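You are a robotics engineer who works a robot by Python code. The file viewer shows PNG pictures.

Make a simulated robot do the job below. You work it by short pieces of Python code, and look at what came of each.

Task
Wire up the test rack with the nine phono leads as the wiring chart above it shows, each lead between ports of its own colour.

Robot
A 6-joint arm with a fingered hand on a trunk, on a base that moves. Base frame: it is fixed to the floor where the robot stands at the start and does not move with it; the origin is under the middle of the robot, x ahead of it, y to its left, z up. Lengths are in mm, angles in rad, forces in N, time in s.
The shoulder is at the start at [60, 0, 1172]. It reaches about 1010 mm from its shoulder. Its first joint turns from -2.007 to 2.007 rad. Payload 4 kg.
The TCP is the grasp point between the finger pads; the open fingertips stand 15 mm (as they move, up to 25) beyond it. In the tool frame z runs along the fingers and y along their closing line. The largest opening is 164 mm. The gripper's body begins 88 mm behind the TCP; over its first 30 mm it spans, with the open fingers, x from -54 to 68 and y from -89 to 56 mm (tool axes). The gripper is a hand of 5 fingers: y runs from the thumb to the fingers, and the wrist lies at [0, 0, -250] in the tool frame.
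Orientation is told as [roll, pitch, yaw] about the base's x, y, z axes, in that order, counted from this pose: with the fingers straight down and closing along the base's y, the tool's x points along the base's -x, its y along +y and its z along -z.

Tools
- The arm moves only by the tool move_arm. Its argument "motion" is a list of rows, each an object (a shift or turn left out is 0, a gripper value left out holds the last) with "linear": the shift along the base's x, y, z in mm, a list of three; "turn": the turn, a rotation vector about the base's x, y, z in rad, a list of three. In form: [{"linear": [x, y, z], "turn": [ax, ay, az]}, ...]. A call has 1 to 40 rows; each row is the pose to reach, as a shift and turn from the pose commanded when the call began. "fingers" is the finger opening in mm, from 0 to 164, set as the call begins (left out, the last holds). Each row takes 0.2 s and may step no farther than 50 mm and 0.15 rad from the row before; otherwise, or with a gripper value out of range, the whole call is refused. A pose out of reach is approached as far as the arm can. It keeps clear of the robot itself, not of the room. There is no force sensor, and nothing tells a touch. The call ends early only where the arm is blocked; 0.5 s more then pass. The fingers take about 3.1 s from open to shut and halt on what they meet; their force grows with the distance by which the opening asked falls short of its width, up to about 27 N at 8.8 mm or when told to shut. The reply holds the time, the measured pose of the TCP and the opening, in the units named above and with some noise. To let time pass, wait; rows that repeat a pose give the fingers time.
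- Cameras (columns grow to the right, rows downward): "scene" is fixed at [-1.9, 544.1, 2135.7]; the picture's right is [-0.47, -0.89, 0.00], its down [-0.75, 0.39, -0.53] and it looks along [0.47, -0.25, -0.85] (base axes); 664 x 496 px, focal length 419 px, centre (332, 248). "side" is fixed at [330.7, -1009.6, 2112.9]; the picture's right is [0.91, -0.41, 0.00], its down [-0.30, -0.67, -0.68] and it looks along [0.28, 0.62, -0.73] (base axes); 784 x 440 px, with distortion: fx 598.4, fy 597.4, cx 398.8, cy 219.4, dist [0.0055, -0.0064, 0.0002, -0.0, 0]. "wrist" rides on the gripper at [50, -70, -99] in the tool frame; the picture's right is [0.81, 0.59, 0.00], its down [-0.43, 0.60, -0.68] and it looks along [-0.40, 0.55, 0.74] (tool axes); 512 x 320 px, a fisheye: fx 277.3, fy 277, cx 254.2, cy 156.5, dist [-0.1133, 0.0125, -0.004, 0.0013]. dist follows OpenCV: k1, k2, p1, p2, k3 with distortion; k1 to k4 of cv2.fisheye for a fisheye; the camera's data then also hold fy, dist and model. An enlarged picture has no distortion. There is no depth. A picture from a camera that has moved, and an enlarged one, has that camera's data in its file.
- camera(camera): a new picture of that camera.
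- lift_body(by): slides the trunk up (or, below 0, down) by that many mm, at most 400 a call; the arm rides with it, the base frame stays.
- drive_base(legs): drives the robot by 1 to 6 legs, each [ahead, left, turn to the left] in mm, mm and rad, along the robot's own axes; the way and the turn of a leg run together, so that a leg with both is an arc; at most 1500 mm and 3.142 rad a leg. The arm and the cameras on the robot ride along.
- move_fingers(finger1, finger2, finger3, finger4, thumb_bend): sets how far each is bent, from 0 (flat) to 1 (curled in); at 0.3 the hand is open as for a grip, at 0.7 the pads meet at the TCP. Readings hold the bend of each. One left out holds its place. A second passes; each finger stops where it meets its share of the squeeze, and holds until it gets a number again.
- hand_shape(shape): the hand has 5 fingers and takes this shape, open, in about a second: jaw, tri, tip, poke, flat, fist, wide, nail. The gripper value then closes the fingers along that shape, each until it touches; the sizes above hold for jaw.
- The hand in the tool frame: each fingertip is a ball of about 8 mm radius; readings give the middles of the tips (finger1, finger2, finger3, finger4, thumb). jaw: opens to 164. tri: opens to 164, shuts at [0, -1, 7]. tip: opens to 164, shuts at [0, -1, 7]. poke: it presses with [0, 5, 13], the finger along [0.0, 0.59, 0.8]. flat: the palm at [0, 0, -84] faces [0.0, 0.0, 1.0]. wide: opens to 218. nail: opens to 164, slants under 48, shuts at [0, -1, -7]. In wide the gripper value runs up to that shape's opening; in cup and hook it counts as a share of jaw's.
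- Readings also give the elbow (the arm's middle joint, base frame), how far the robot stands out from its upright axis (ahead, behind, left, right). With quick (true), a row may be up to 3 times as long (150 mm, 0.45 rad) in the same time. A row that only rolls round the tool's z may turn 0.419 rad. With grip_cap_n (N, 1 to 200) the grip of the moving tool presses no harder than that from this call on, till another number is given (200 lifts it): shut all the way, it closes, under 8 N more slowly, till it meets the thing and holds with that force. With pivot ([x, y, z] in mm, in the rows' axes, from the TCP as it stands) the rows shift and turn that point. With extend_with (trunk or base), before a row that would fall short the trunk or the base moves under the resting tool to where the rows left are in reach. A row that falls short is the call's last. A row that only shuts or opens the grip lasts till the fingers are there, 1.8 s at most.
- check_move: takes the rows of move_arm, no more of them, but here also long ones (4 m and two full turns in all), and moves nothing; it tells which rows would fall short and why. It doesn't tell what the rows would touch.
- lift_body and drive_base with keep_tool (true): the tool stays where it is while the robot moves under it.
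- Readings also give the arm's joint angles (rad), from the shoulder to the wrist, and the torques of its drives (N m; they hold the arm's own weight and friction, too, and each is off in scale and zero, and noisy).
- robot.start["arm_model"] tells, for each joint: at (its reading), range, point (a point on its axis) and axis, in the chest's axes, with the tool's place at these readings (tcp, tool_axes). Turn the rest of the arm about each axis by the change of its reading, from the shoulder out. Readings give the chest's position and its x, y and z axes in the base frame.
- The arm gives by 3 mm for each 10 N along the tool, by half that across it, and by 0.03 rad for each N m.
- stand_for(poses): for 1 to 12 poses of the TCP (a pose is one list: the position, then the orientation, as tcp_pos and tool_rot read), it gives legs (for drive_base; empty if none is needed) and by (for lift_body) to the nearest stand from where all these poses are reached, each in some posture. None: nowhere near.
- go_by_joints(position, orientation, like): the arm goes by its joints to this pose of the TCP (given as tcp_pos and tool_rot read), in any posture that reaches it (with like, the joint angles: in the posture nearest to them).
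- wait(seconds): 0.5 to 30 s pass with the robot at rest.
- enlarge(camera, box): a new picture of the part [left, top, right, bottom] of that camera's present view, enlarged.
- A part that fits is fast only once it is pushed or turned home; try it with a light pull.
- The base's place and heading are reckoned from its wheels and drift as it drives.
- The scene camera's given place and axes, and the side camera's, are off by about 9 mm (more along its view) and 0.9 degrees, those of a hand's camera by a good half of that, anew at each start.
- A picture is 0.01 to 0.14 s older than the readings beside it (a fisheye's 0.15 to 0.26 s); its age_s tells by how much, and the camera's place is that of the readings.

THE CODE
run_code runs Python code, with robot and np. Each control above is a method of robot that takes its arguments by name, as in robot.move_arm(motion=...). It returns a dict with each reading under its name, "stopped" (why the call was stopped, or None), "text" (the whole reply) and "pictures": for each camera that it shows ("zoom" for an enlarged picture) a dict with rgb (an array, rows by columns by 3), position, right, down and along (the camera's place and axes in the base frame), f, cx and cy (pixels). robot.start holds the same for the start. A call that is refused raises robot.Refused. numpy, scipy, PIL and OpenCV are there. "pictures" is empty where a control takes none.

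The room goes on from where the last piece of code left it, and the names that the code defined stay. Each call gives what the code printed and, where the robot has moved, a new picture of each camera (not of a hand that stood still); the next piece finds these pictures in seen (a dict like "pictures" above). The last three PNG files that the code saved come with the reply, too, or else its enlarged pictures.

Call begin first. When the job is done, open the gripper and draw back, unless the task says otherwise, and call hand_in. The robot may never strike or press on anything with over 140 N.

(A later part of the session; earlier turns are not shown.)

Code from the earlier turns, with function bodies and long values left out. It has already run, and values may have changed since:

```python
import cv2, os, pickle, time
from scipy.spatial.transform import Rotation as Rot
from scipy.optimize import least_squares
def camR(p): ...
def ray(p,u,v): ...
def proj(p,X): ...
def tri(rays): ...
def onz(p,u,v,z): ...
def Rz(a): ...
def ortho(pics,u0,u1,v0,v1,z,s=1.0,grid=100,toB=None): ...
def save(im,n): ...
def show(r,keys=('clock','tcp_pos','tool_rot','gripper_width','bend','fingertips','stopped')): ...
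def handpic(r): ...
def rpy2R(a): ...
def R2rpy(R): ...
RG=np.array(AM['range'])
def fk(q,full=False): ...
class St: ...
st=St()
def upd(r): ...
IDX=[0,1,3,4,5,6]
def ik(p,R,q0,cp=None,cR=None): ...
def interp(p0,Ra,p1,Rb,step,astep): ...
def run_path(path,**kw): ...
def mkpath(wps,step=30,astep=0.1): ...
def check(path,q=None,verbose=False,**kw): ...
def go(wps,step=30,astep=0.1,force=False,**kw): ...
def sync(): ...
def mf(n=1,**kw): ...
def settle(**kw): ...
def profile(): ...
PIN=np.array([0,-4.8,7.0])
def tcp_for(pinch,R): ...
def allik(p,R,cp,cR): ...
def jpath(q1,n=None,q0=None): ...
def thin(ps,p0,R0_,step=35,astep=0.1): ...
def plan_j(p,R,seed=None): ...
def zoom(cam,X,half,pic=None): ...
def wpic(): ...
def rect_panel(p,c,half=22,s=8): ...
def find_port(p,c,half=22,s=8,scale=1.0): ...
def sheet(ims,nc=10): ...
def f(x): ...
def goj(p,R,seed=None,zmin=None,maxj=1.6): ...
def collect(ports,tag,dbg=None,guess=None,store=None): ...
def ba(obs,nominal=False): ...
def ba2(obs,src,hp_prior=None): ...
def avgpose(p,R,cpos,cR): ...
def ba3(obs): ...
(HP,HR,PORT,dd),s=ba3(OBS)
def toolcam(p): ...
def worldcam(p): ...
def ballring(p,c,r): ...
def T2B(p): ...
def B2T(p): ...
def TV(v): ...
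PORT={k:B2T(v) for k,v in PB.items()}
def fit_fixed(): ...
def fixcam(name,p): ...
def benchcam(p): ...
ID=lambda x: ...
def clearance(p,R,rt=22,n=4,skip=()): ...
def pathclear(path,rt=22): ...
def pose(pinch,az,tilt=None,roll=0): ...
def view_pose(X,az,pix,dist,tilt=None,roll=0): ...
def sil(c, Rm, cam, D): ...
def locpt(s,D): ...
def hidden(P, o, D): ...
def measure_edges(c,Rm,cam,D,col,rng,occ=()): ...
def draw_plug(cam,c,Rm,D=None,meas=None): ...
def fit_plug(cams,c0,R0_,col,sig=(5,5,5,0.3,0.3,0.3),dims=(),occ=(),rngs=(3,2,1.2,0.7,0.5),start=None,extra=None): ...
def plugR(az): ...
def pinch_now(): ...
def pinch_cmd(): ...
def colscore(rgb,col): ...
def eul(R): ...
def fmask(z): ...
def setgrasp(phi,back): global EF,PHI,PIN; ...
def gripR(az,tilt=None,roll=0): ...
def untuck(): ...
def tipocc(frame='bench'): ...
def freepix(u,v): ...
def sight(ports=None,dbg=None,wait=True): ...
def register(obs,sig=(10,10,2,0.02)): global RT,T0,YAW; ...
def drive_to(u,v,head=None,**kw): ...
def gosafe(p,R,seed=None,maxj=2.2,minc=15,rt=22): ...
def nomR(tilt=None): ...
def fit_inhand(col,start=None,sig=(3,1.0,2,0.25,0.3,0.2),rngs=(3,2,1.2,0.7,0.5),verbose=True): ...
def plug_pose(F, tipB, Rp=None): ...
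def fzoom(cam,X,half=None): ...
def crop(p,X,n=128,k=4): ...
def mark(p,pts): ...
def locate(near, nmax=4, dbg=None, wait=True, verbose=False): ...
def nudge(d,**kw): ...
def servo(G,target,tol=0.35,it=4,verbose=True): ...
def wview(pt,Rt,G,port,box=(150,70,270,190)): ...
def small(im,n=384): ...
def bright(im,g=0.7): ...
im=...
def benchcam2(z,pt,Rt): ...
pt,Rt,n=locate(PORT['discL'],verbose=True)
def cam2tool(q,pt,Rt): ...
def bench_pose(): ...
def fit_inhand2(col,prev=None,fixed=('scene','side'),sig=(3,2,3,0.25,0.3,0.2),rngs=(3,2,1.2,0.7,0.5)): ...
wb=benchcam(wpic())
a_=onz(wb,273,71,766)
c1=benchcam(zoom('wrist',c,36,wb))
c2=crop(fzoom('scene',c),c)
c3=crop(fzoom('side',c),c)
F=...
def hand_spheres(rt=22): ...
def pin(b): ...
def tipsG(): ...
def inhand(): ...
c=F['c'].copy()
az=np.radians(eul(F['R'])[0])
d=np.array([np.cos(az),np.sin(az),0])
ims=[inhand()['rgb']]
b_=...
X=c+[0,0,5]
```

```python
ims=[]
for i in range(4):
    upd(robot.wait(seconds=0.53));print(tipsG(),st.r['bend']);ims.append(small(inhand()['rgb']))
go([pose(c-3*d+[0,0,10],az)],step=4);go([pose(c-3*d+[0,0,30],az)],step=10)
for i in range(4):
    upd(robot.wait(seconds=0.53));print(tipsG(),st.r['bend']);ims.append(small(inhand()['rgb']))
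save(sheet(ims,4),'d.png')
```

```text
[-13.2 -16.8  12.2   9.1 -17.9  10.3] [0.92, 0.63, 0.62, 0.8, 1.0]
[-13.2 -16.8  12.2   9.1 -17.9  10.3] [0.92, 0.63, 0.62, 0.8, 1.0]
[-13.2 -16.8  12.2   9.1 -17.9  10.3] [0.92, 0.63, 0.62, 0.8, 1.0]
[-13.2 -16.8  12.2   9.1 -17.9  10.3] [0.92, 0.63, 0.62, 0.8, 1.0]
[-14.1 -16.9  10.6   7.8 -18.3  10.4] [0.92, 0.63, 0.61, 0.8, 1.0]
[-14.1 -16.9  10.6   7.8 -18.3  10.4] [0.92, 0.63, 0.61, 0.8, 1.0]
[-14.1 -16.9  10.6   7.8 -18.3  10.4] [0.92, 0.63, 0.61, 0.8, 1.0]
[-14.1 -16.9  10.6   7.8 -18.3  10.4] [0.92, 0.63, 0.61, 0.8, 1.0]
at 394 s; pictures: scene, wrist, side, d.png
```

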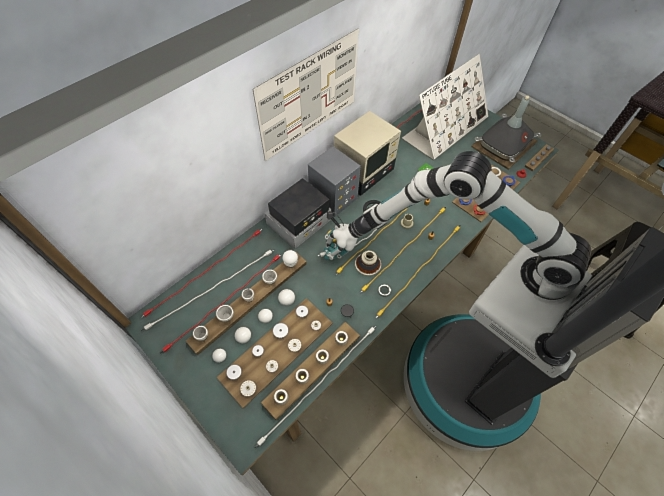

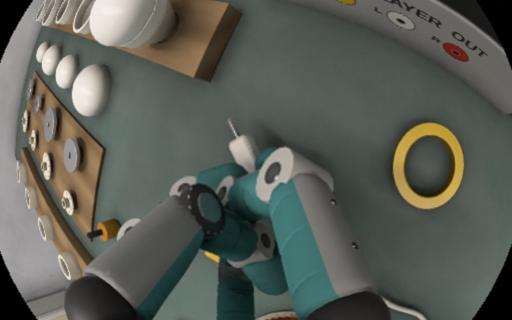

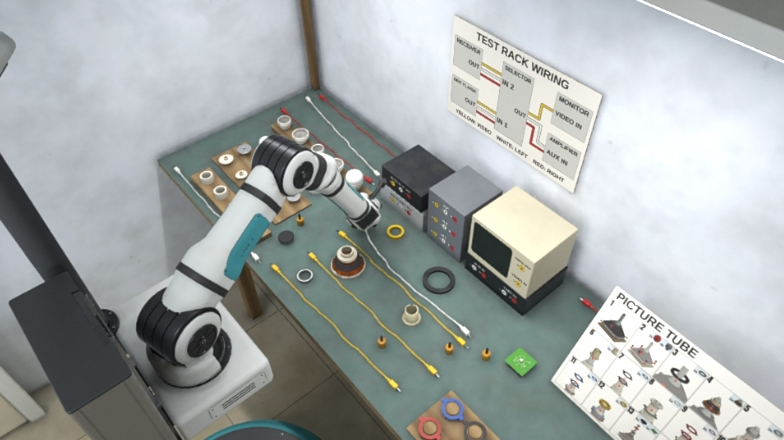

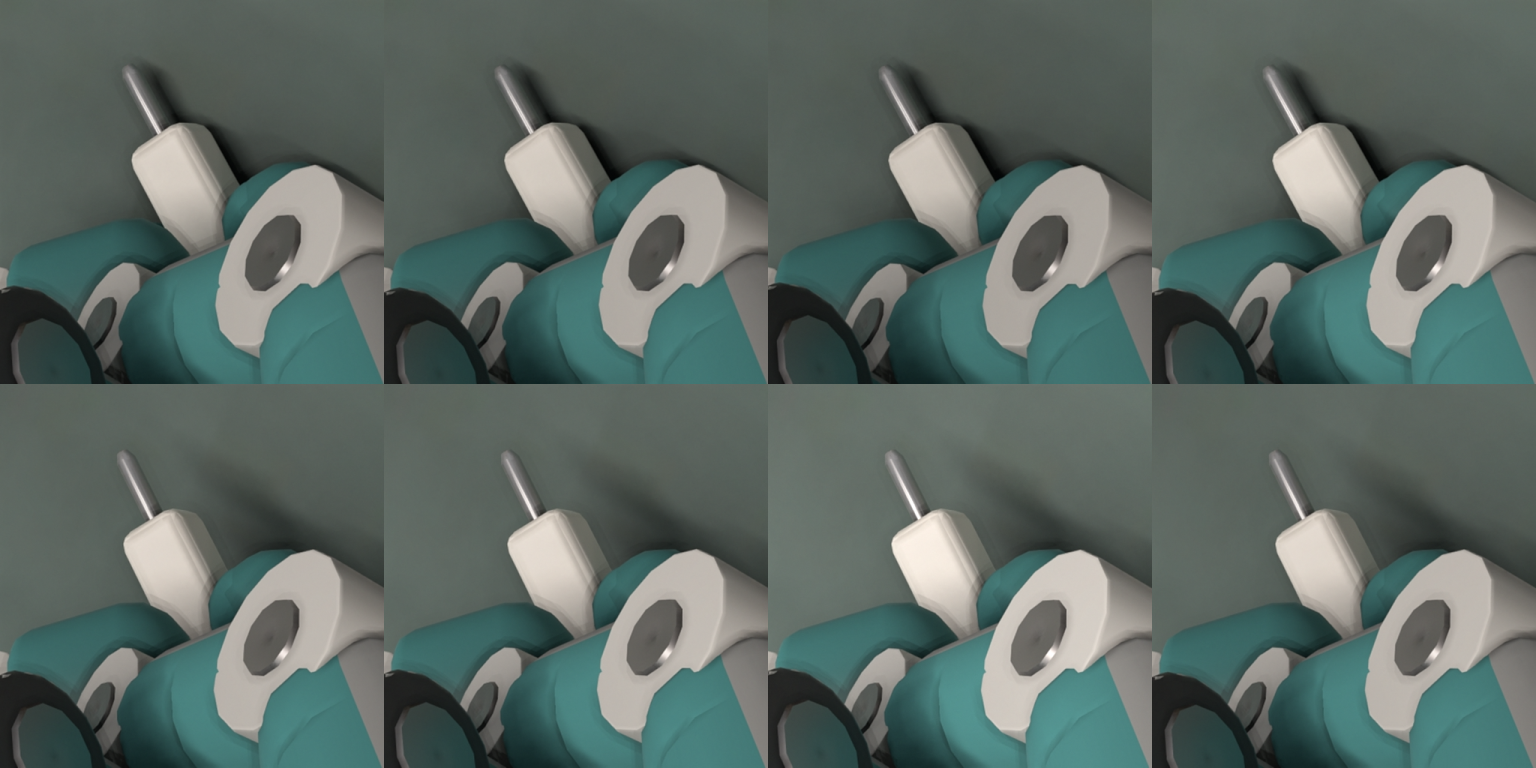

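```python
def tipocc(frame='bench'):
    out=[(st.tips[i],10.5) for i in (0,1,3)]+[(np.array([36,-12,-42.]),14),(np.array([20,-6,-17.])*[-1,1,1],10),(np.array([9,-3,-27.]),11),(np.array([22,-7,-35.]),11)]
    return out if frame=='tool' else [(B2T(st.p+st.R@q),r_) for q,r_ in out]
def fit_inhand2(col,prev=None,fixed=('scene','side'),sig=(5,2,3,0.25,0.3,0.2),rngs=(3,2,1.2,0.7,0.5),wait=True):
    if wait: upd(robot.wait(seconds=0.5))
    pt,Rt=bench_pose()
    tc=toolcam(inhand());Rn=nomR();mid=0.5*(st.tips[1]+st.tips[2]);c0=mid+Rn@np.array([7,0,-2])
    X=pt+Rt@(c0+Rn@[8,0,0]);cams=[tc]+[cam2tool(crop(fzoom(k,X),X,128,4),pt,Rt) for k in fixed]
    S=hand_spheres(20);occ=tipocc('tool')+[(st.tips[2],10)]+[(s[:3],s[3]+1.5) for s in S if s[2]<-8 and s[2]>-140 and np.linalg.norm(s[:3]-HP)>45]
    best=None
    starts=[np.r_[dx,0,0,0,pi_,0] for dx in (-4,0,4) for pi_ in (-0.15,0.15)] if prev is None else [np.r_[Rn.T@(prev['c']-c0),Rot.from_matrix(Rn.T@prev['R']).as_rotvec()]]
    for s0 in starts:
        F=fit_plug(cams[:1],c0,Rn,col,sig=sig,occ=occ,rngs=rngs,start=s0)
        if best is None or F['good']>best['good']: best=F
    F=best;print(' wrist only: tip',Rn.T@(F['c']+F['R']@[25.4,0,0]-PIN),eul(Rn.T@F['R']),F['n'],F['good'])
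    if fixed: F=fit_plug(cams,c0,Rn,col,sig=sig,occ=occ,rngs=rngs,start=F['x'])
    F['cams']=cams;F['img']=np.hstack([bright(draw_plug(c_,F['c'],F['R'],meas=m)) for c_,m in zip(cams,F['M'])]);F['tip']=F['c']+F['R']@[25.4,0,0]
    print('in hand: centre-mid',Rn.T@(F['c']-mid),'tip',Rn.T@(F['tip']-PIN),'yaw,pitch(down+),roll',eul(Rn.T@F['R']),'n',[len(m) for m in F['M']],F['good'])
    return F
go([pose((770,-85,815),np.radians(35))],step=15);print(st.q,tipsG())
F=fit_inhand2('W',None,fixed=('scene',));save(F['img'],'d.png')
```

```text
[-0.27  0.95  0.    1.68 -0.75 -0.33 -2.64] [-14.1 -16.9  10.6   7.8 -18.3  10.4]
 wrist only: tip [36.43  0.79 -3.01] [ 1.1  -1.56  6.35] 46 46
in hand: centre-mid [ 9.5  -1.33 -4.58] tip [37.28  2.79 -7.43] yaw,pitch(down+),roll [2.21 0.7  1.91] n [46, 42] 77
at 396 s; pictures: scene, wrist, side, d.png
```

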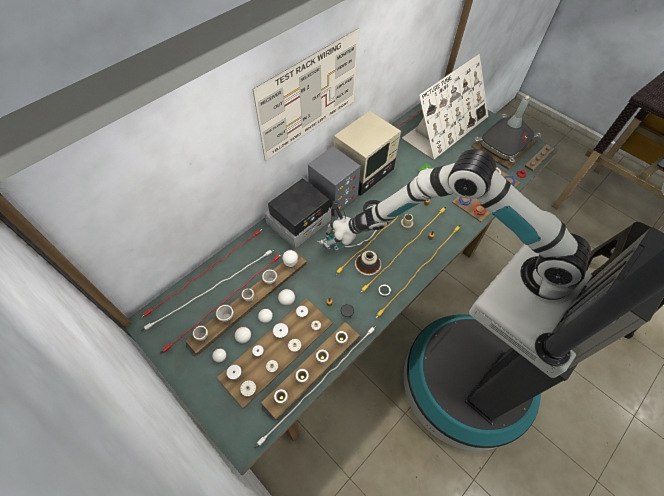

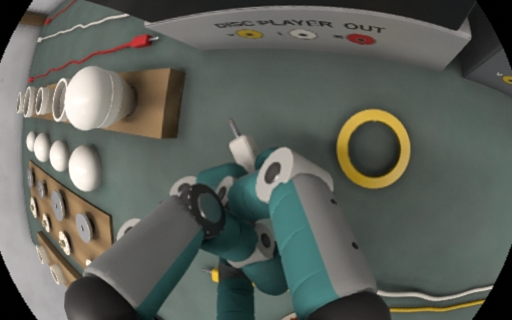

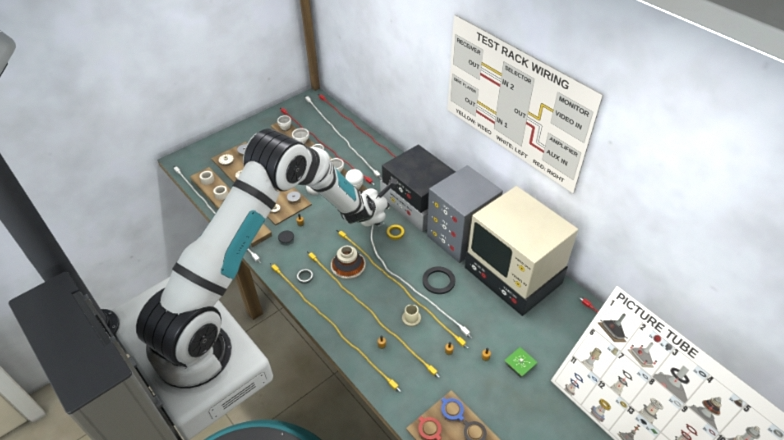

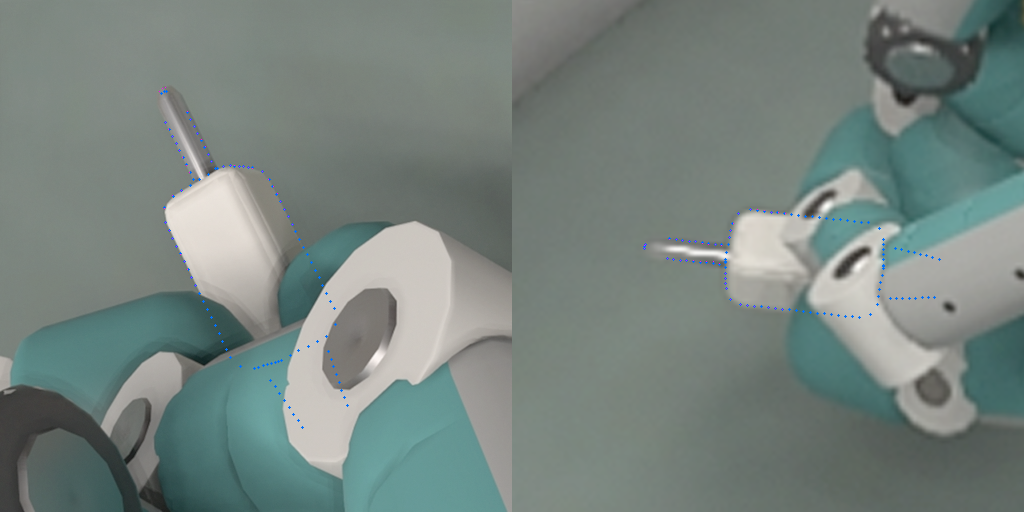

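```python
G=dict(c=F['c'],R=F['R'],tip=F['tip'])
p,R=plug_pose(G,PORT['discL']+[-25,0,8]);print(allik(p,R,st.cp,st.cR),clearance(*plug_pose(G,PORT['discL']+[13,0,0])))
gosafe(p,R,seed=[-0.4,1,0,1.6,-2.0,0.3,-1.2],minc=10);print(st.q,tipsG())
def freepix(u,v):
    if not(22<u<490 and 14<v<300): return False
    poly=np.array([(55,320),(60,270),(160,190),(190,165),(228,155),(228,135),(250,130),(295,143),(340,175),(395,320)],np.int32)
    return cv2.pointPolygonTest(poly,(float(u),float(v)),True)<-8
go([plug_pose(G,PORT['discL']+[-10,0,0])],step=8)
pt,Rt=servo(G,PORT['discL']+[-4,0,0])
im,tc=wview(pt,Rt,G,PORT['discL'],(185,80,285,180));X=PORT['discL']+[-8,0,0]
def fview(k,pt,Rt,G,X):
    q=crop(fzoom(k,X),X);return bright(draw_plug(q,pt+Rt@G['c'],Rt@G['R']))
save(np.hstack([bright(im),fview('scene',pt,Rt,G,X),fview('side',pt,Rt,G,X)]),'d.png')
```

```text
[(array([-0.43,  1.01,  0.  ,  1.57, -2.05,  0.38, -0.71]), np.float64(0.8131417416273252)), (array([-0.43,  1.01,  0.  ,  1.57,  1.09, -0.38,  2.43]), np.float64(0.5684847236941764))] [('disc', 15.5), ('ringY', 25.9), ('table', 33.4), ('sel', 50.0)]
Traceback (most recent call last):
  File "code63", line 4, in <module>
    gosafe(p,R,seed=[-0.4,1,0,1.6,-2.0,0.3,-1.2],minc=10);print(st.q,tipsG())
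    ~~~~~~^^^^^^^^^^^^^^^^^^^^^^^^^^^^^^^^^^^^^^^^^^^^^^^
  File "code41", line 5, in gosafe
    assert pc[0][1]>minc,pc
           ^^^^^^^^^^^^^
AssertionError: [('table', 6.1), ('ringY', 9.6), ('yokeT', 38.7)]
at 396 s; pictures: none, as the robot has not moved
```

```python
def plan_h(p,R,seed=None,lift=0,N=60):
    qa,_,_=ik(st.cmdp,st.cmdR,st.q)
    if seed is None:
        sols=[s for s in allik(p,R,st.cp,st.cR) if s[1]>0.05]
        qb=min(sols,key=lambda s:np.abs(s[0]-qa).sum())[0]
    else:
        qb,e,m=ik(p,R,seed); assert e<1e-3 and m>0.03,(qb,e,m)
    A=st.cmdp+st.cmdR@PIN;B=p+R@PIN;ps=[];q=qa.copy();worst=0;mm=9
    for k in range(1,N+1):
        t=k/N;q[4:]=qa[4:]+(qb[4:]-qa[4:])*t;tg=st.cR.T@(A+(B-A)*t+[0,0,lift*np.sin(np.pi*t)]-st.cp)
        def f(x):
            q[[0,1,3]]=x;a,b=fk(q);return a+b@PIN-tg
        s=least_squares(f,q[[0,1,3]].copy(),method='lm');q[[0,1,3]]=s.x;worst=max(worst,np.linalg.norm(s.fun))
        mm=min(mm,np.minimum(q-RG[:,0],RG[:,1]-q)[IDX].min())
        a,b=fk(q);ps.append((st.cR@a+st.cp,st.cR@b))
    assert worst<1 and mm>0,(worst,mm)
    ps[-1]=(np.array(p,float),R)
    return ps,qb
def goh(p,R,seed=None,lift=0,minc=10,maxj=2.6,step=30,astep=0.08,rt=22):
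    ps,qb=plan_h(p,R,seed,lift);assert np.abs(qb-st.q).max()<maxj,('big joint change',st.q,qb)
    pc=pathclear(ps[::2],rt);assert pc[0][1]>minc,pc
    # thin also by wrist joint travel so that the arm follows the planned branch
    dj=np.abs(qb-st.q)[4:].max();keep=thin(ps,st.cmdp,st.cmdR,step,astep);n=int(np.ceil(dj/0.15))
    if len(keep)<n: keep=[ps[int(round(i))] for i in np.linspace(-1,len(ps)-1,min(n,len(ps))+1)[1:]]
    r=run_path(keep)
    if np.abs(st.q-qb).max()>0.15: print('posture differs',st.q,qb)
    return r
goh(p,R,seed=[-0.4,1,0,1.6,-2.0,0.3,-1.2],lift=10);print(st.q,tipsG())
def freepix(u,v):
    if not(22<u<490 and 14<v<300): return False
    poly=np.array([(55,320),(60,270),(160,190),(190,165),(228,155),(228,135),(250,130),(295,143),(340,175),(395,320)],np.int32)
    return cv2.pointPolygonTest(poly,(float(u),float(v)),True)<-8
go([plug_pose(G,PORT['discL']+[-10,0,0])],step=8)
pt,Rt=servo(G,PORT['discL']+[-4,0,0])
im,tc=wview(pt,Rt,G,PORT['discL'],(185,80,285,180));X=PORT['discL']+[-8,0,0]
def fview(k,pt,Rt,G,X):
    q=crop(fzoom(k,X),X);return bright(draw_plug(q,pt+Rt@G['c'],Rt@G['R']))
save(np.hstack([bright(im),fview('scene',pt,Rt,G,X),fview('side',pt,Rt,G,X)]),'d.png')
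```

```text
[-0.43  1.    0.    1.58 -2.05  0.38 -0.71] [-14.1 -16.9  10.6   7.8 -18.3  10.4]
locate ['discL', 'discV', 'discR', 'recL'] [ 0.03 -0.32 -0.37  0.08 -0.41 -1.2 ] res 0.02
 tip err [ 6.8  -0.25 -0.38] axis [ 1.  0. -0.]
locate ['discL', 'discV', 'discR', 'recL'] [ 0.57 -0.68 -0.3  -0.4   0.34 -0.77] res 0.01
 tip err [-0.1   0.55 -0.46] axis [ 1.  0. -0.]
locate ['discL', 'discV', 'discR', 'recL'] [ 0.42 -0.49 -0.09 -0.33  0.28 -0.59] res 0.01
 tip err [-0.45  0.23 -0.13] axis [ 1.  0. -0.]
locate ['discL', 'discV', 'discR', 'recL'] [-0.63 -0.26  0.14 -0.32  0.48 -0.69] res 0.02
 tip err [ 0.67 -0.07  0.17] axis [ 1.  0. -0.]
at 403 s; pictures: scene, wrist, side, d.png
```

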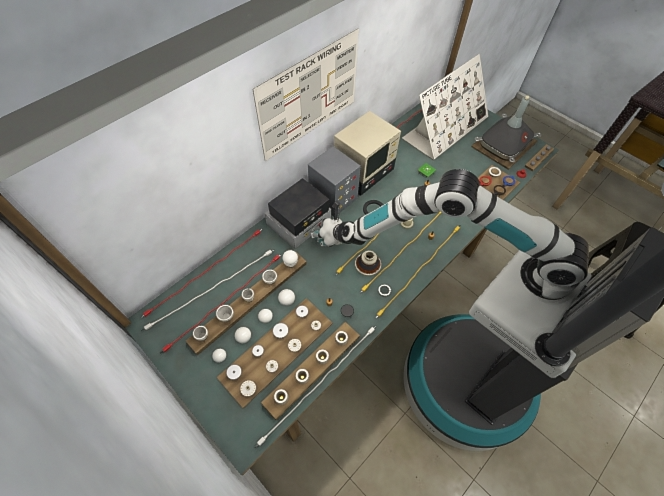

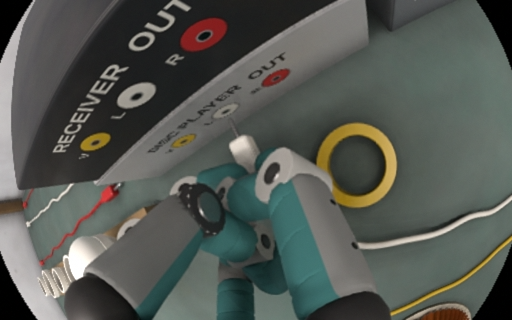

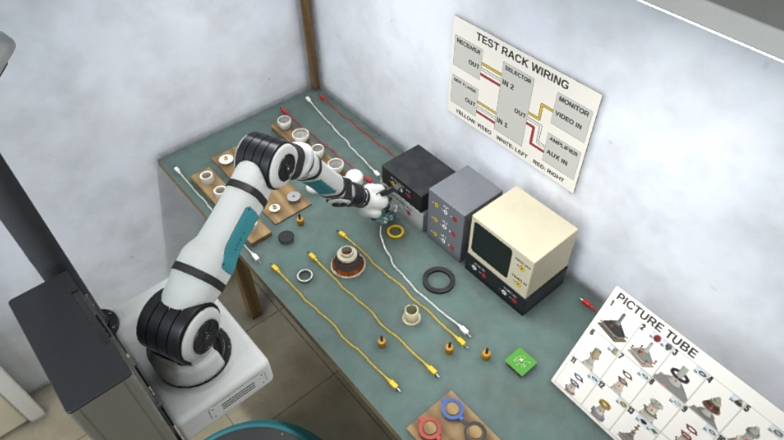

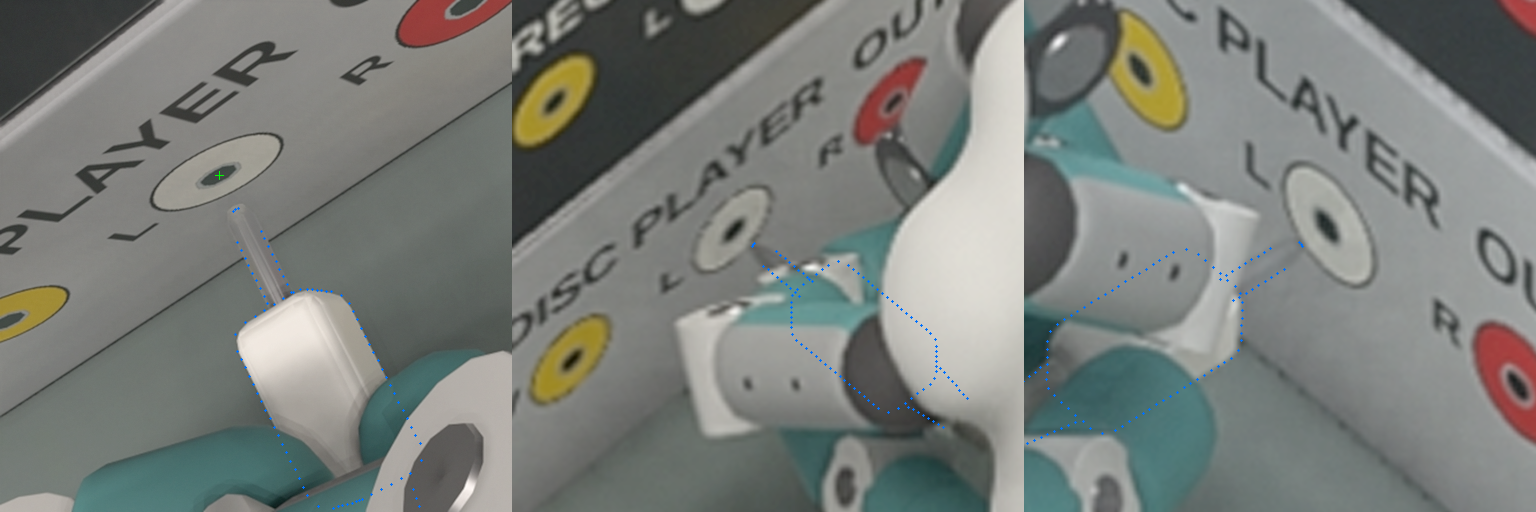

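```python
ims=[]
for du in (3.5,3,3,3):
    nudge([du,0,0]);pt,Rt,n=locate(PORT['discL']);tip=pt+Rt@G['tip']
    print(tip-PORT['discL'],n,tipsG(),np.array(st.r['joint torques']));im,tc=wview(pt,Rt,G,PORT['discL'],(200,100,280,180));ims.append(small(bright(im)))
save(np.hstack(ims),'d.png')
```

```text
[-0.74 -0.38 -0.51] 4 [-14.1 -16.9  10.6   7.8 -18.3  10.4] [  0.26 -26.85   0.41  -7.84  -0.25   0.65   0.05]
[ 2.38 -0.46 -0.84] 4 [-14.1 -16.9  10.6   7.8 -18.3  10.4] [  0.43 -27.18   0.46  -8.29  -0.22   0.8    0.04]
[ 4.72 -0.19 -0.87] 4 [-14.1 -16.9  10.6   7.8 -18.3  10.4] [  1.22 -27.65   0.31  -9.63  -0.38   0.99  -0.01]
[ 8.07  0.12 -0.98] 4 [-14.  -18.3  10.7   8.1 -20.8  10.3] [  0.95 -27.92   0.42  -9.76  -0.38   1.01   0.03]
at 407 s; pictures: scene, wrist, side, d.png
```

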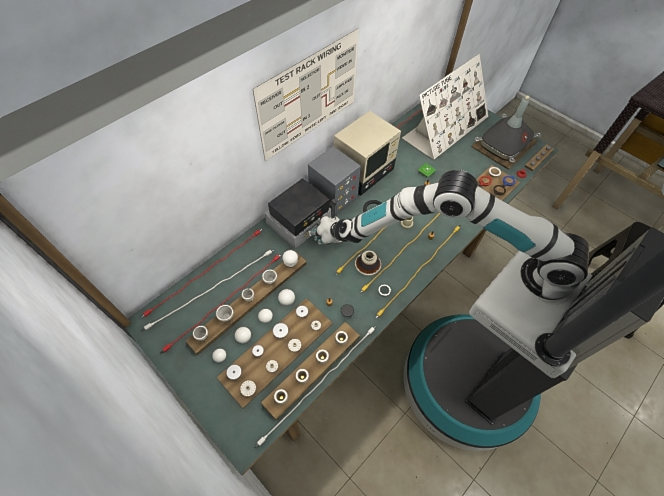

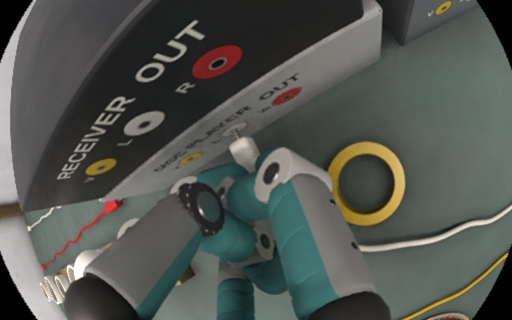

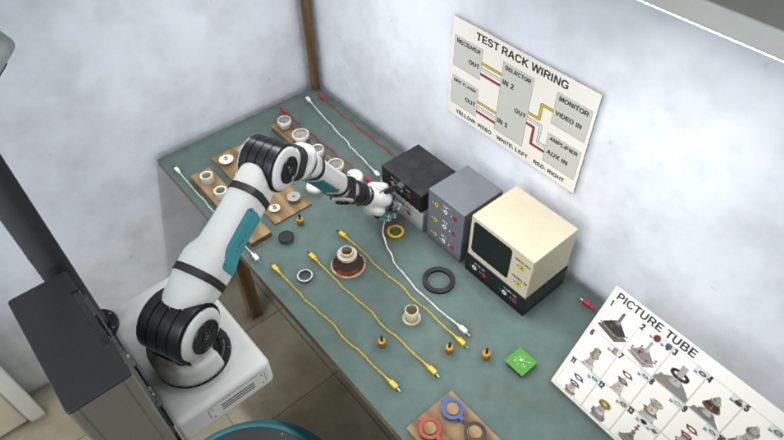

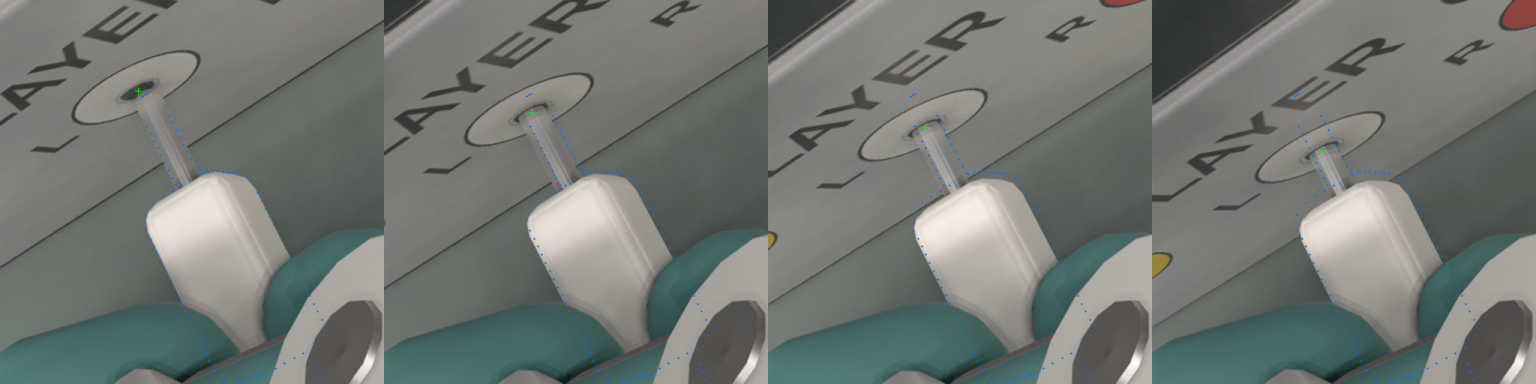

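```python
ims=[]
for du in (3,3,2,1.5):
    nudge([du,0,0.2]);pt,Rt,n=locate(PORT['discL']);tip=pt+Rt@G['tip']
    print(tip-PORT['discL'],n,tipsG(),np.array(st.r['joint torques']));im,tc=wview(pt,Rt,G,PORT['discL'],(200,100,280,180));ims.append(small(bright(im)))
save(np.hstack(ims),'d.png')
```

```text
[11.18 -0.18 -1.22] 4 [-11.6 -16.3  10.6   9.5 -18.4  10. ] [  0.89 -27.42   0.38  -9.56  -0.44   1.06   0.04]
[14.59 -0.03 -0.73] 4 [-12.5 -18.2  11.6   8.8 -16.1   9.2] [  1.23 -27.81   0.64  -9.35  -0.35   1.1    0.03]
[15.58  0.05 -0.34] 4 [-12.5 -18.2  11.6   8.8 -16.1   9.2] [  1.78 -28.27   0.39  -9.92  -0.43   1.25   0.03]
[16.67 -0.02 -0.92] 4 [-12.5 -18.2  11.6   8.9 -16.2   9.2] [  1.9  -28.17   0.48  -9.61  -0.41   1.28   0.01]
at 411 s; pictures: scene, wrist, side, d.png
```

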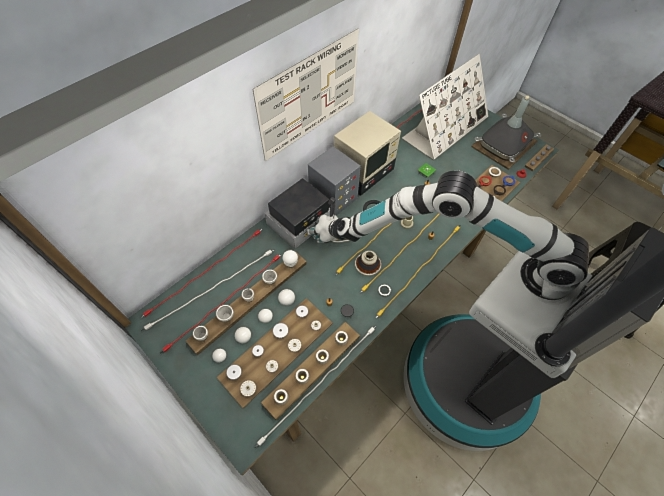

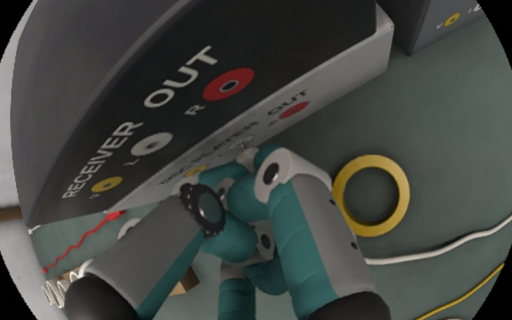

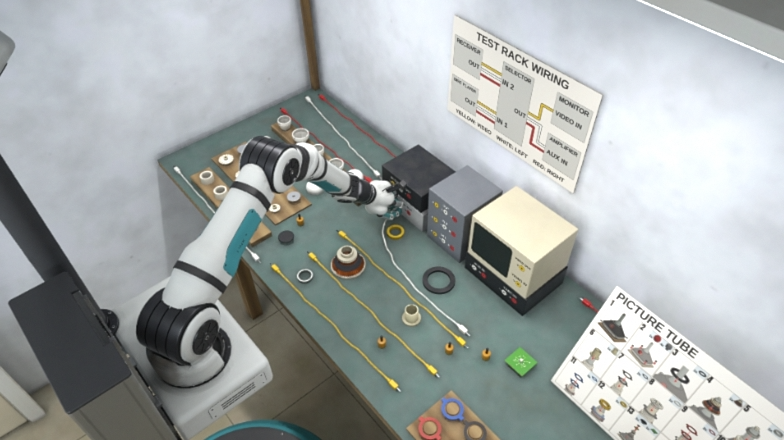

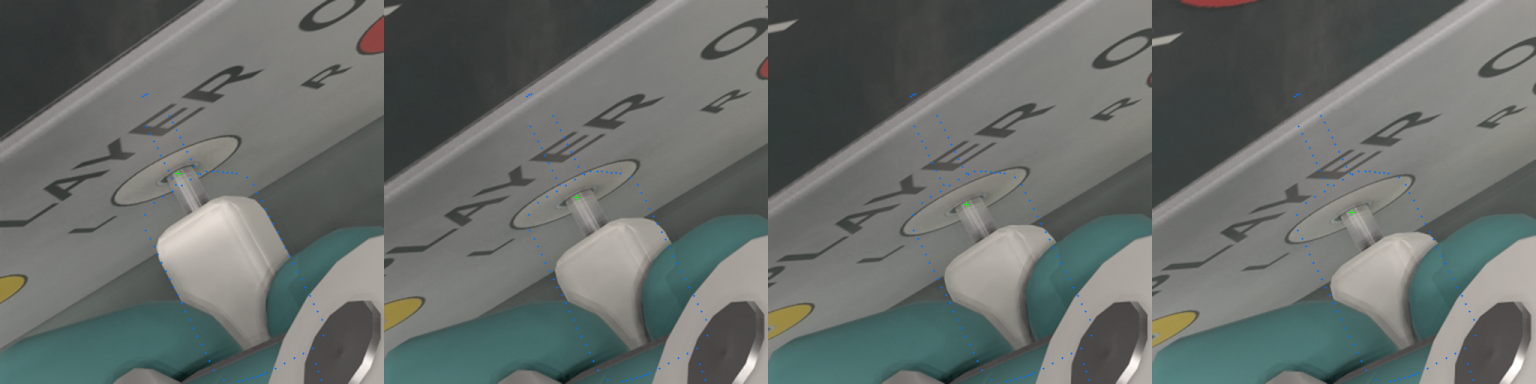

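```python
pin(0.60);print(tipsG());upd(robot.wait(seconds=0.5));print(tipsG())
nudge([-25,0,4],step=8)
def fit_port(k,col,depth=8,cams_used=('wrist','scene','side'),pose_=None):
    pt,Rt,n=pose_ or locate(PORT[k]);X=PORT[k]+[depth-25.4,0,0]
    cams=[]
    for cn in cams_used:
        if cn=='wrist':
            wb=benchcam2(wpic(),pt,Rt);cams.append(benchcam2(zoom('wrist',X+[6,0,0],48,wb),pt,Rt))
        else: cams.append(crop(fzoom(cn,X),X))
    S=hand_spheres(26);occ=[(pt+Rt@q,r_) for q,r_ in tipocc('tool')+[(st.tips[2],10)]+[(s[:3],s[3]+1.5) for s in S if s[2]<-8 and np.linalg.norm(s[:3]-HP)>45]]
    def extra(c,Rm):
        a=Rm[:,0];m=c+a*(PORT[k][0]+2-c[0])/a[0];return (m-PORT[k])[1:]/0.3
    best=None
    for dx in (-3,0,3):
        F=fit_plug(cams,X,np.eye(3),col,sig=(6,2,2,0.3,0.1,0.1),occ=occ,rngs=(2,1.2,0.7,0.5),extra=extra,start=np.r_[dx,0,0,0,0,0])
        if best is None or F['good']>best['good']: best=F
    F=best;F['depth']=(F['c']+F['R']@[25.4,0,0])[0]-PORT[k][0]
    F['img']=np.hstack([bright(draw_plug(c_,F['c'],F['R'],meas=m)) for c_,m in zip(cams,F['M'])])
    print(k,'depth',round(F['depth'],2),'centre',F['c']-PORT[k],'ypr',eul(F['R']),[len(m) for m in F['M']],F['good']);return F
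F=fit_port('discL','W');save(F['img'],'d.png')
```

```text
[-16.  -23.4   7.8  15.7 -23.1   7.2]
[-15.9 -22.9   6.5  15.7 -23.1   7.2]
discL depth 7.78 centre [-17.59  -0.92  -0.2 ] ypr [ 2.63 -0.71 -3.36] [68, 4, 32] 98
at 415 s; pictures: scene, wrist, side, d.png
```

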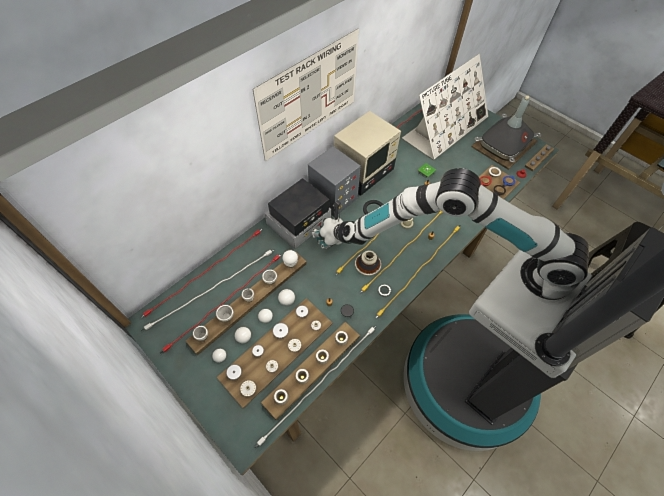

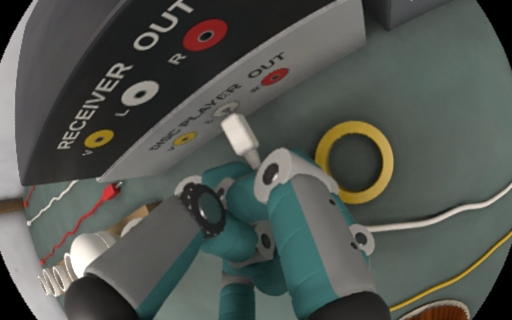

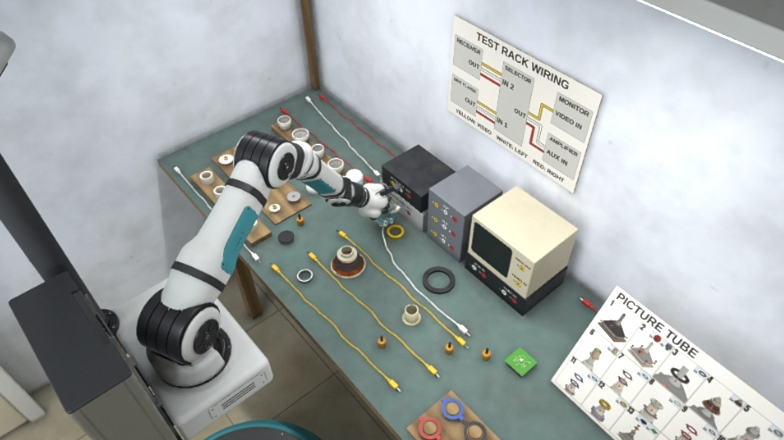

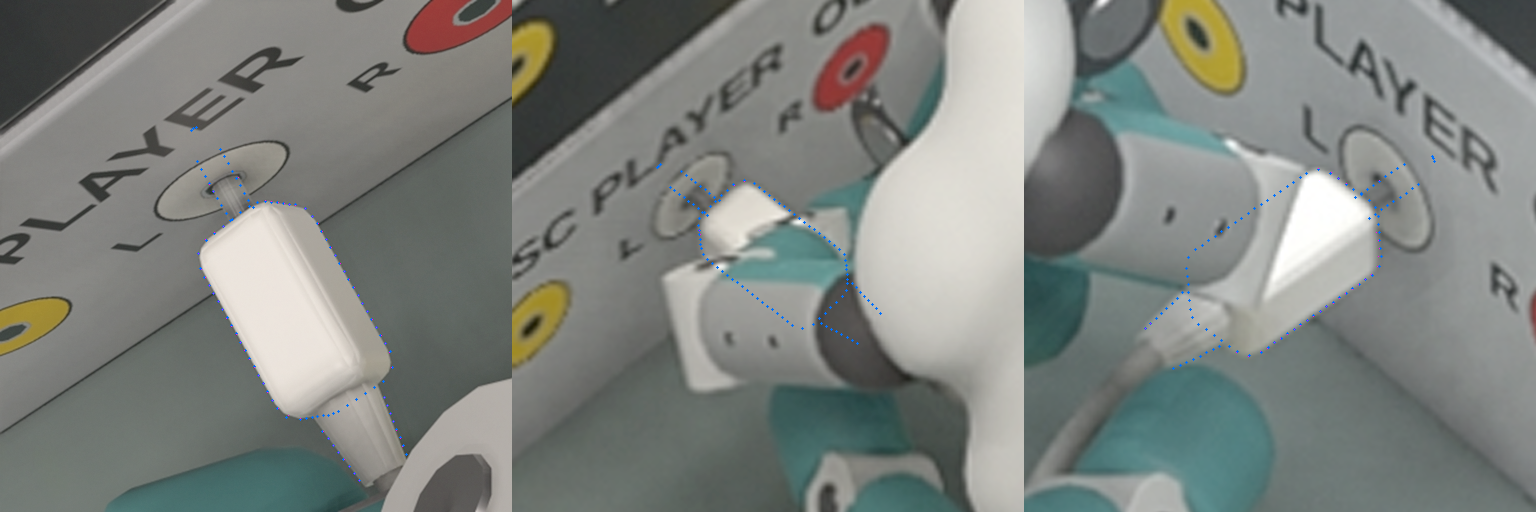

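```python
FORK=np.array([0,14.2,7.])
def servo_pt(loc,target,near,tol=0.5,it=3):
    for i in range(it):
        pt,Rt,n=locate(near);e=target-(pt+Rt@loc)
        if np.abs(e).max()<tol or i==it-1: break
        nudge(e,step=6)
    return pt,Rt,n
k='discL';tg=F['c']+F['R']@[-20.5,0,0]
pin(0.615)
pt,Rt,n=servo_pt(FORK,tg,PORT[k]);print(pt+Rt@FORK-tg)
for b_ in (0.64,0.655): pin(b_);print(tipsG())
ims=[]
for du in (0,3,3,2,2,2):
    if du: nudge([du,0,0])
    pt,Rt,n=locate(PORT[k]);Fq=fit_port(k,'W',F['depth'],('wrist',),(pt,Rt,n));F['depth']=Fq['depth']
    print(' fork',pt+Rt@FORK-PORT[k],tipsG(),np.array(st.r['joint torques']));ims.append(small(Fq['img']))
save(sheet(ims,3),'d.png')
```

```text
[0.15 0.41 0.35]
[-11.2 -16.8   6.8  11.7 -16.1   7.2]
[-10.9 -15.    6.4  11.  -15.1   6.1]
discL depth 7.77 centre [-17.61  -1.02   0.04] ypr [ 2.68  0.03 -3.61] [51] 47
 fork [-37.95  -1.4   -0.1 ] [-10.9 -15.    6.4  11.  -15.1   6.1] [  0.15 -26.96   0.39  -7.98  -0.27   0.78   0.  ]
discL depth 7.7 centre [-17.64  -1.32   0.37] ypr [ 3.68  1.13 -2.99] [46] 45
 fork [-34.85  -1.26  -0.48] [-11.2 -14.8   6.4  10.4 -14.4   6.5] [  0.96 -27.73   0.48  -8.43  -0.36   1.14   0.05]
discL depth 7.7 centre [-17.62  -1.67   0.21] ypr [ 4.49  0.76 -3.53] [40] 38
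 fork [-31.11  -1.34  -0.19] [ -9.9 -16.8   6.8  11.  -15.9   6.3] [  1.35 -26.7    0.3   -8.15  -0.29   1.08   0.04]
discL depth 7.68 centre [-17.62  -1.78   0.04] ypr [ 5.02  0.13 -7.82] [41] 39
 fork [-32.26  -1.48  -0.53] [ -9.3 -19.2   7.4  10.  -15.1   7.3] [  2.06 -27.1    0.48  -9.37  -0.3    1.26  -0.03]
discL depth 7.49 centre [-17.86  -1.21  -0.1 ] ypr [  3.27  -0.54 -13.21] [33] 31
 fork [-27.02  -1.46   0.76] [ -8.8 -26.    6.8   9.7 -13.6   5. ] [  0.03 -28.04   0.38  -8.46  -0.28   0.7   -0.03]
discL depth 7.45 centre [-17.94   0.48   0.15] ypr [ -0.86   0.11 -23.01] [32] 31
 fork [-27.88  -1.54   0.63] [ -9.4 -27.3   7.1   9.7 -13.6   5. ] [  0.24 -28.65   0.53 -10.26  -0.44   0.89   0.01]
at 427 s; pictures: scene, wrist, side, d.png
```

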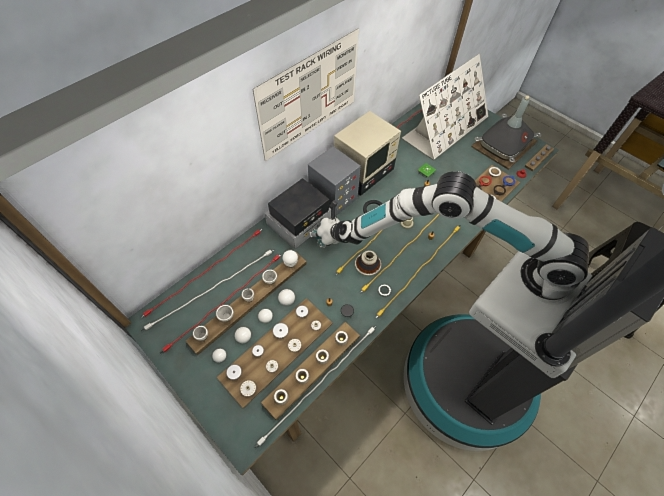

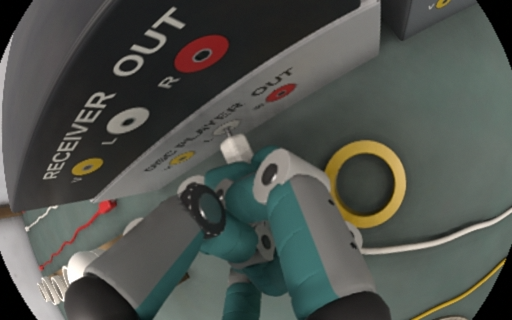

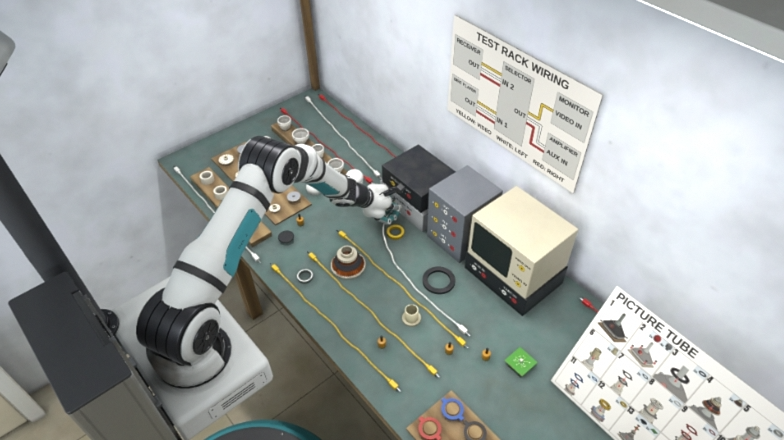

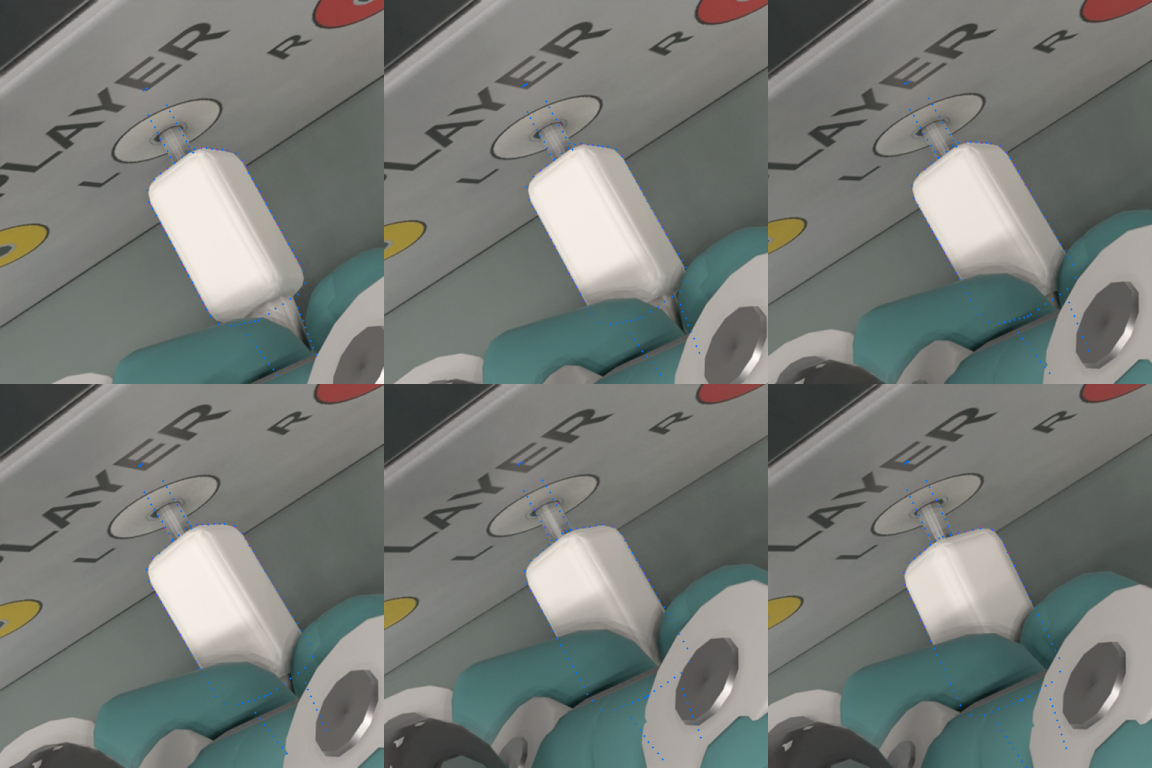

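```python
pin(0.60);upd(robot.wait(seconds=0.5));print(tipsG())
Fq=fit_port(k,'W',7.7,('wrist',))
tg=Fq['c']+Fq['R']@[-3,0,0]
pt,Rt,n=servo_pt(PIN,tg,PORT[k]);print(pt+Rt@PIN-tg)
for b_ in (0.63,0.65,0.665): pin(b_);print(tipsG())
upd(robot.wait(seconds=1.5));print(tipsG())
ims=[];dep=7.7
for du in (0,-2,-2):
    if du: nudge([du,0,0])
    pt,Rt,n=locate(PORT[k]);Fq=fit_port(k,'W',dep,('wrist',),(pt,Rt,n));dep=Fq['depth']
    print(' pinch',pt+Rt@PIN-PORT[k],tipsG(),np.array(st.r['joint torques']));ims.append(small(Fq['img']))
save(sheet(ims,3),'d.png')
```

```text
[ -4.  -30.2   6.8  16.3 -24.3   5.1]
discL depth 7.61 centre [-17.78  -0.62   0.23] ypr [  1.66   0.39 -23.93] [39] 36
[-0.03  0.41 -0.75]
[-14.1 -16.8   6.   12.6 -17.7   6.3]
[-12.9 -17.5   7.2  11.7 -15.9   5.4]
[-14.  -17.    9.1  10.6 -16.9   7.6]
[-11.6 -16.4   5.5  12.4 -15.4   6.6]
discL depth 6.86 centre [-18.54  -0.43   0.05] ypr [ 0.66  0.39 11.76] [20] 18
 pinch [-20.54  -0.49  -0.39] [-13.3 -14.9   6.5   9.5 -17.5   9.1] [ -0.05 -27.33   0.48  -8.58  -0.21   0.61  -0.02]
discL depth 7.3 centre [-18.     0.91  -1.37] ypr [-2.95 -4.03 16.93] [28] 22
 pinch [-21.64  -0.52  -0.61] [-13.1 -14.4   5.7   9.7 -16.6   8.7] [ -0.61 -26.32   0.42  -7.13  -0.12   0.29   0.03]
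discL depth 5.26 centre [-20.09   0.67  -1.17] ypr [-1.37 -3.38 17.57] [26] 21
 pinch [-23.95  -0.77  -0.18] [-13.1 -14.4   5.7   9.7 -16.6   8.7] [ -0.52 -26.14   0.23  -7.18  -0.11   0.29  -0.04]
at 441 s; pictures: scene, wrist, side, d.png
```

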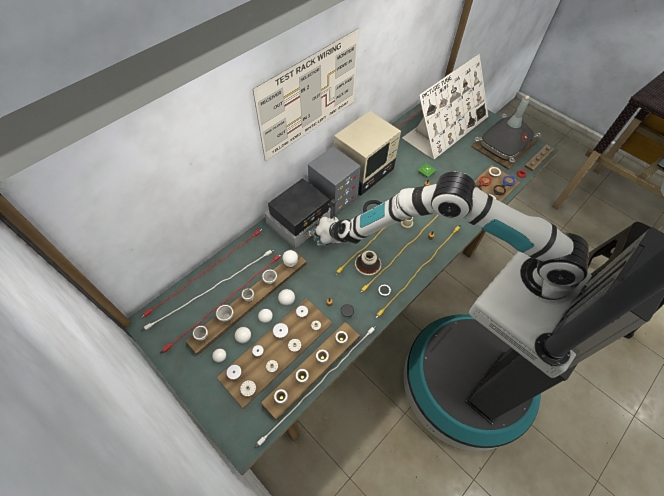

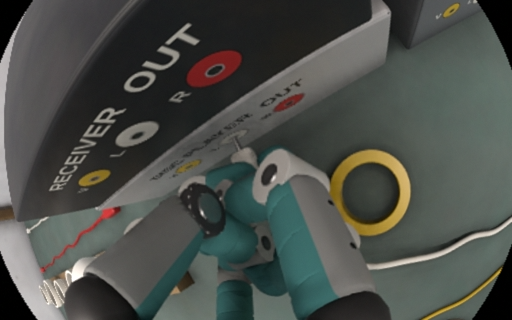

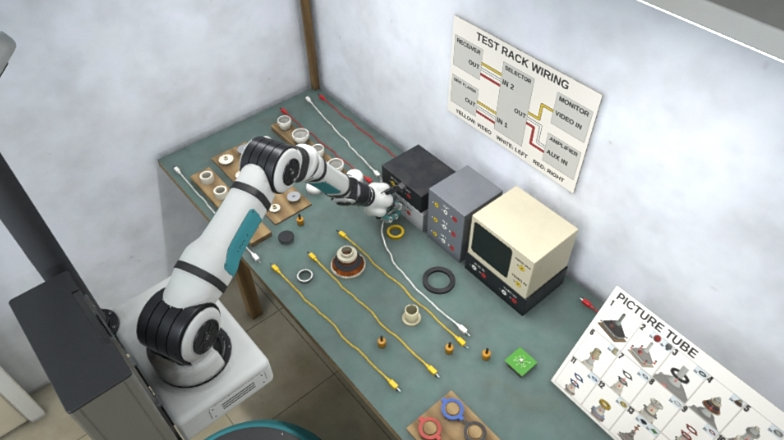

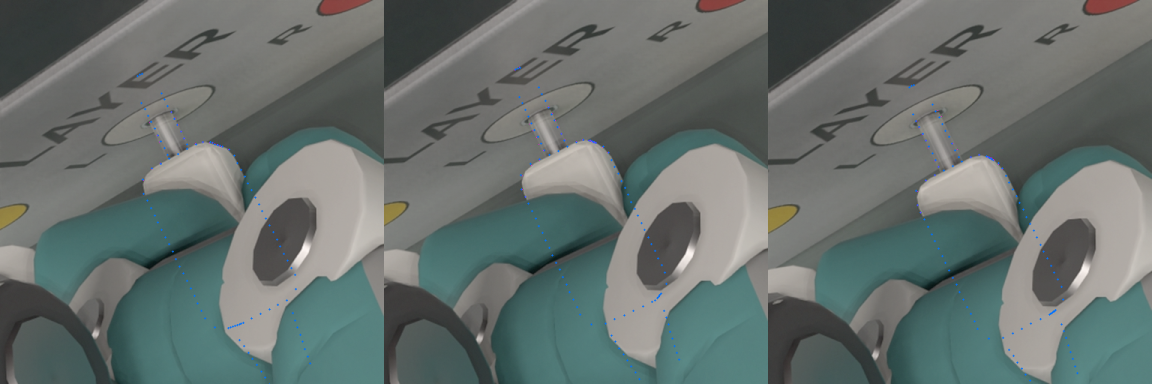

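```python
nudge([4.5,0,0],step=3)
pin(0.60);upd(robot.wait(seconds=0.5));print(tipsG())
nudge([-18,0,2],step=8)
Fq=fit_port(k,'W',7.7,('wrist','side'))
tg=Fq['c']+Fq['R']@[-22,0,0]
for tl in (60,65,70,75):
    R=gripR(0,np.radians(tl));p=T2B(tg)-R@FORK;print(tl,clearance(p,R),[(q[IDX],round(float(m),2)) for q,m in allik(p,R,st.cp,st.cR)])
save(Fq['img'],'d.png')
```

```text
[-16.9 -22.8   7.6  17.2 -22.9   6.6]
discL depth 5.74 centre [-19.65  -0.77  -0.32] ypr [ 1.59 -1.19 17.64] [50, 17] 61
60 [('ringY', 9.5), ('table', 20.5), ('disc', 35.0), ('yokeM', 48.6)] [(array([-0.44,  1.13,  1.57, -2.49,  0.67, -0.3 ]), 0.37), (array([-0.44,  1.13,  1.57,  0.65, -0.67,  2.85]), 0.16)]
65 [('ringY', 7.7), ('table', 18.6), ('disc', 34.8), ('yokeM', 39.2)] [(array([-0.45,  1.17,  1.58, -2.54,  0.79, -0.24]), 0.32), (array([-0.45,  1.17,  1.58,  0.6 , -0.79,  2.9 ]), 0.1)]
70 [('ringY', 5.5), ('table', 15.7), ('yokeT', 26.2), ('yokeM', 31.1)] [(array([-0.45,  1.21,  1.57, -2.57,  0.91, -0.2 ]), 0.29), (array([-0.45,  1.21,  1.57,  0.57, -0.91,  2.94]), 0.06)]
75 [('ringY', 1.6), ('yokeT', 9.8), ('table', 10.8), ('yokeM', 25.3)] [(array([-0.46,  1.25,  1.56, -2.6 ,  1.02, -0.17]), 0.27), (array([-0.46,  1.25,  1.56,  0.55, -1.02,  2.97]), 0.03)]
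at 445 s; pictures: scene, wrist, side, d.png
```

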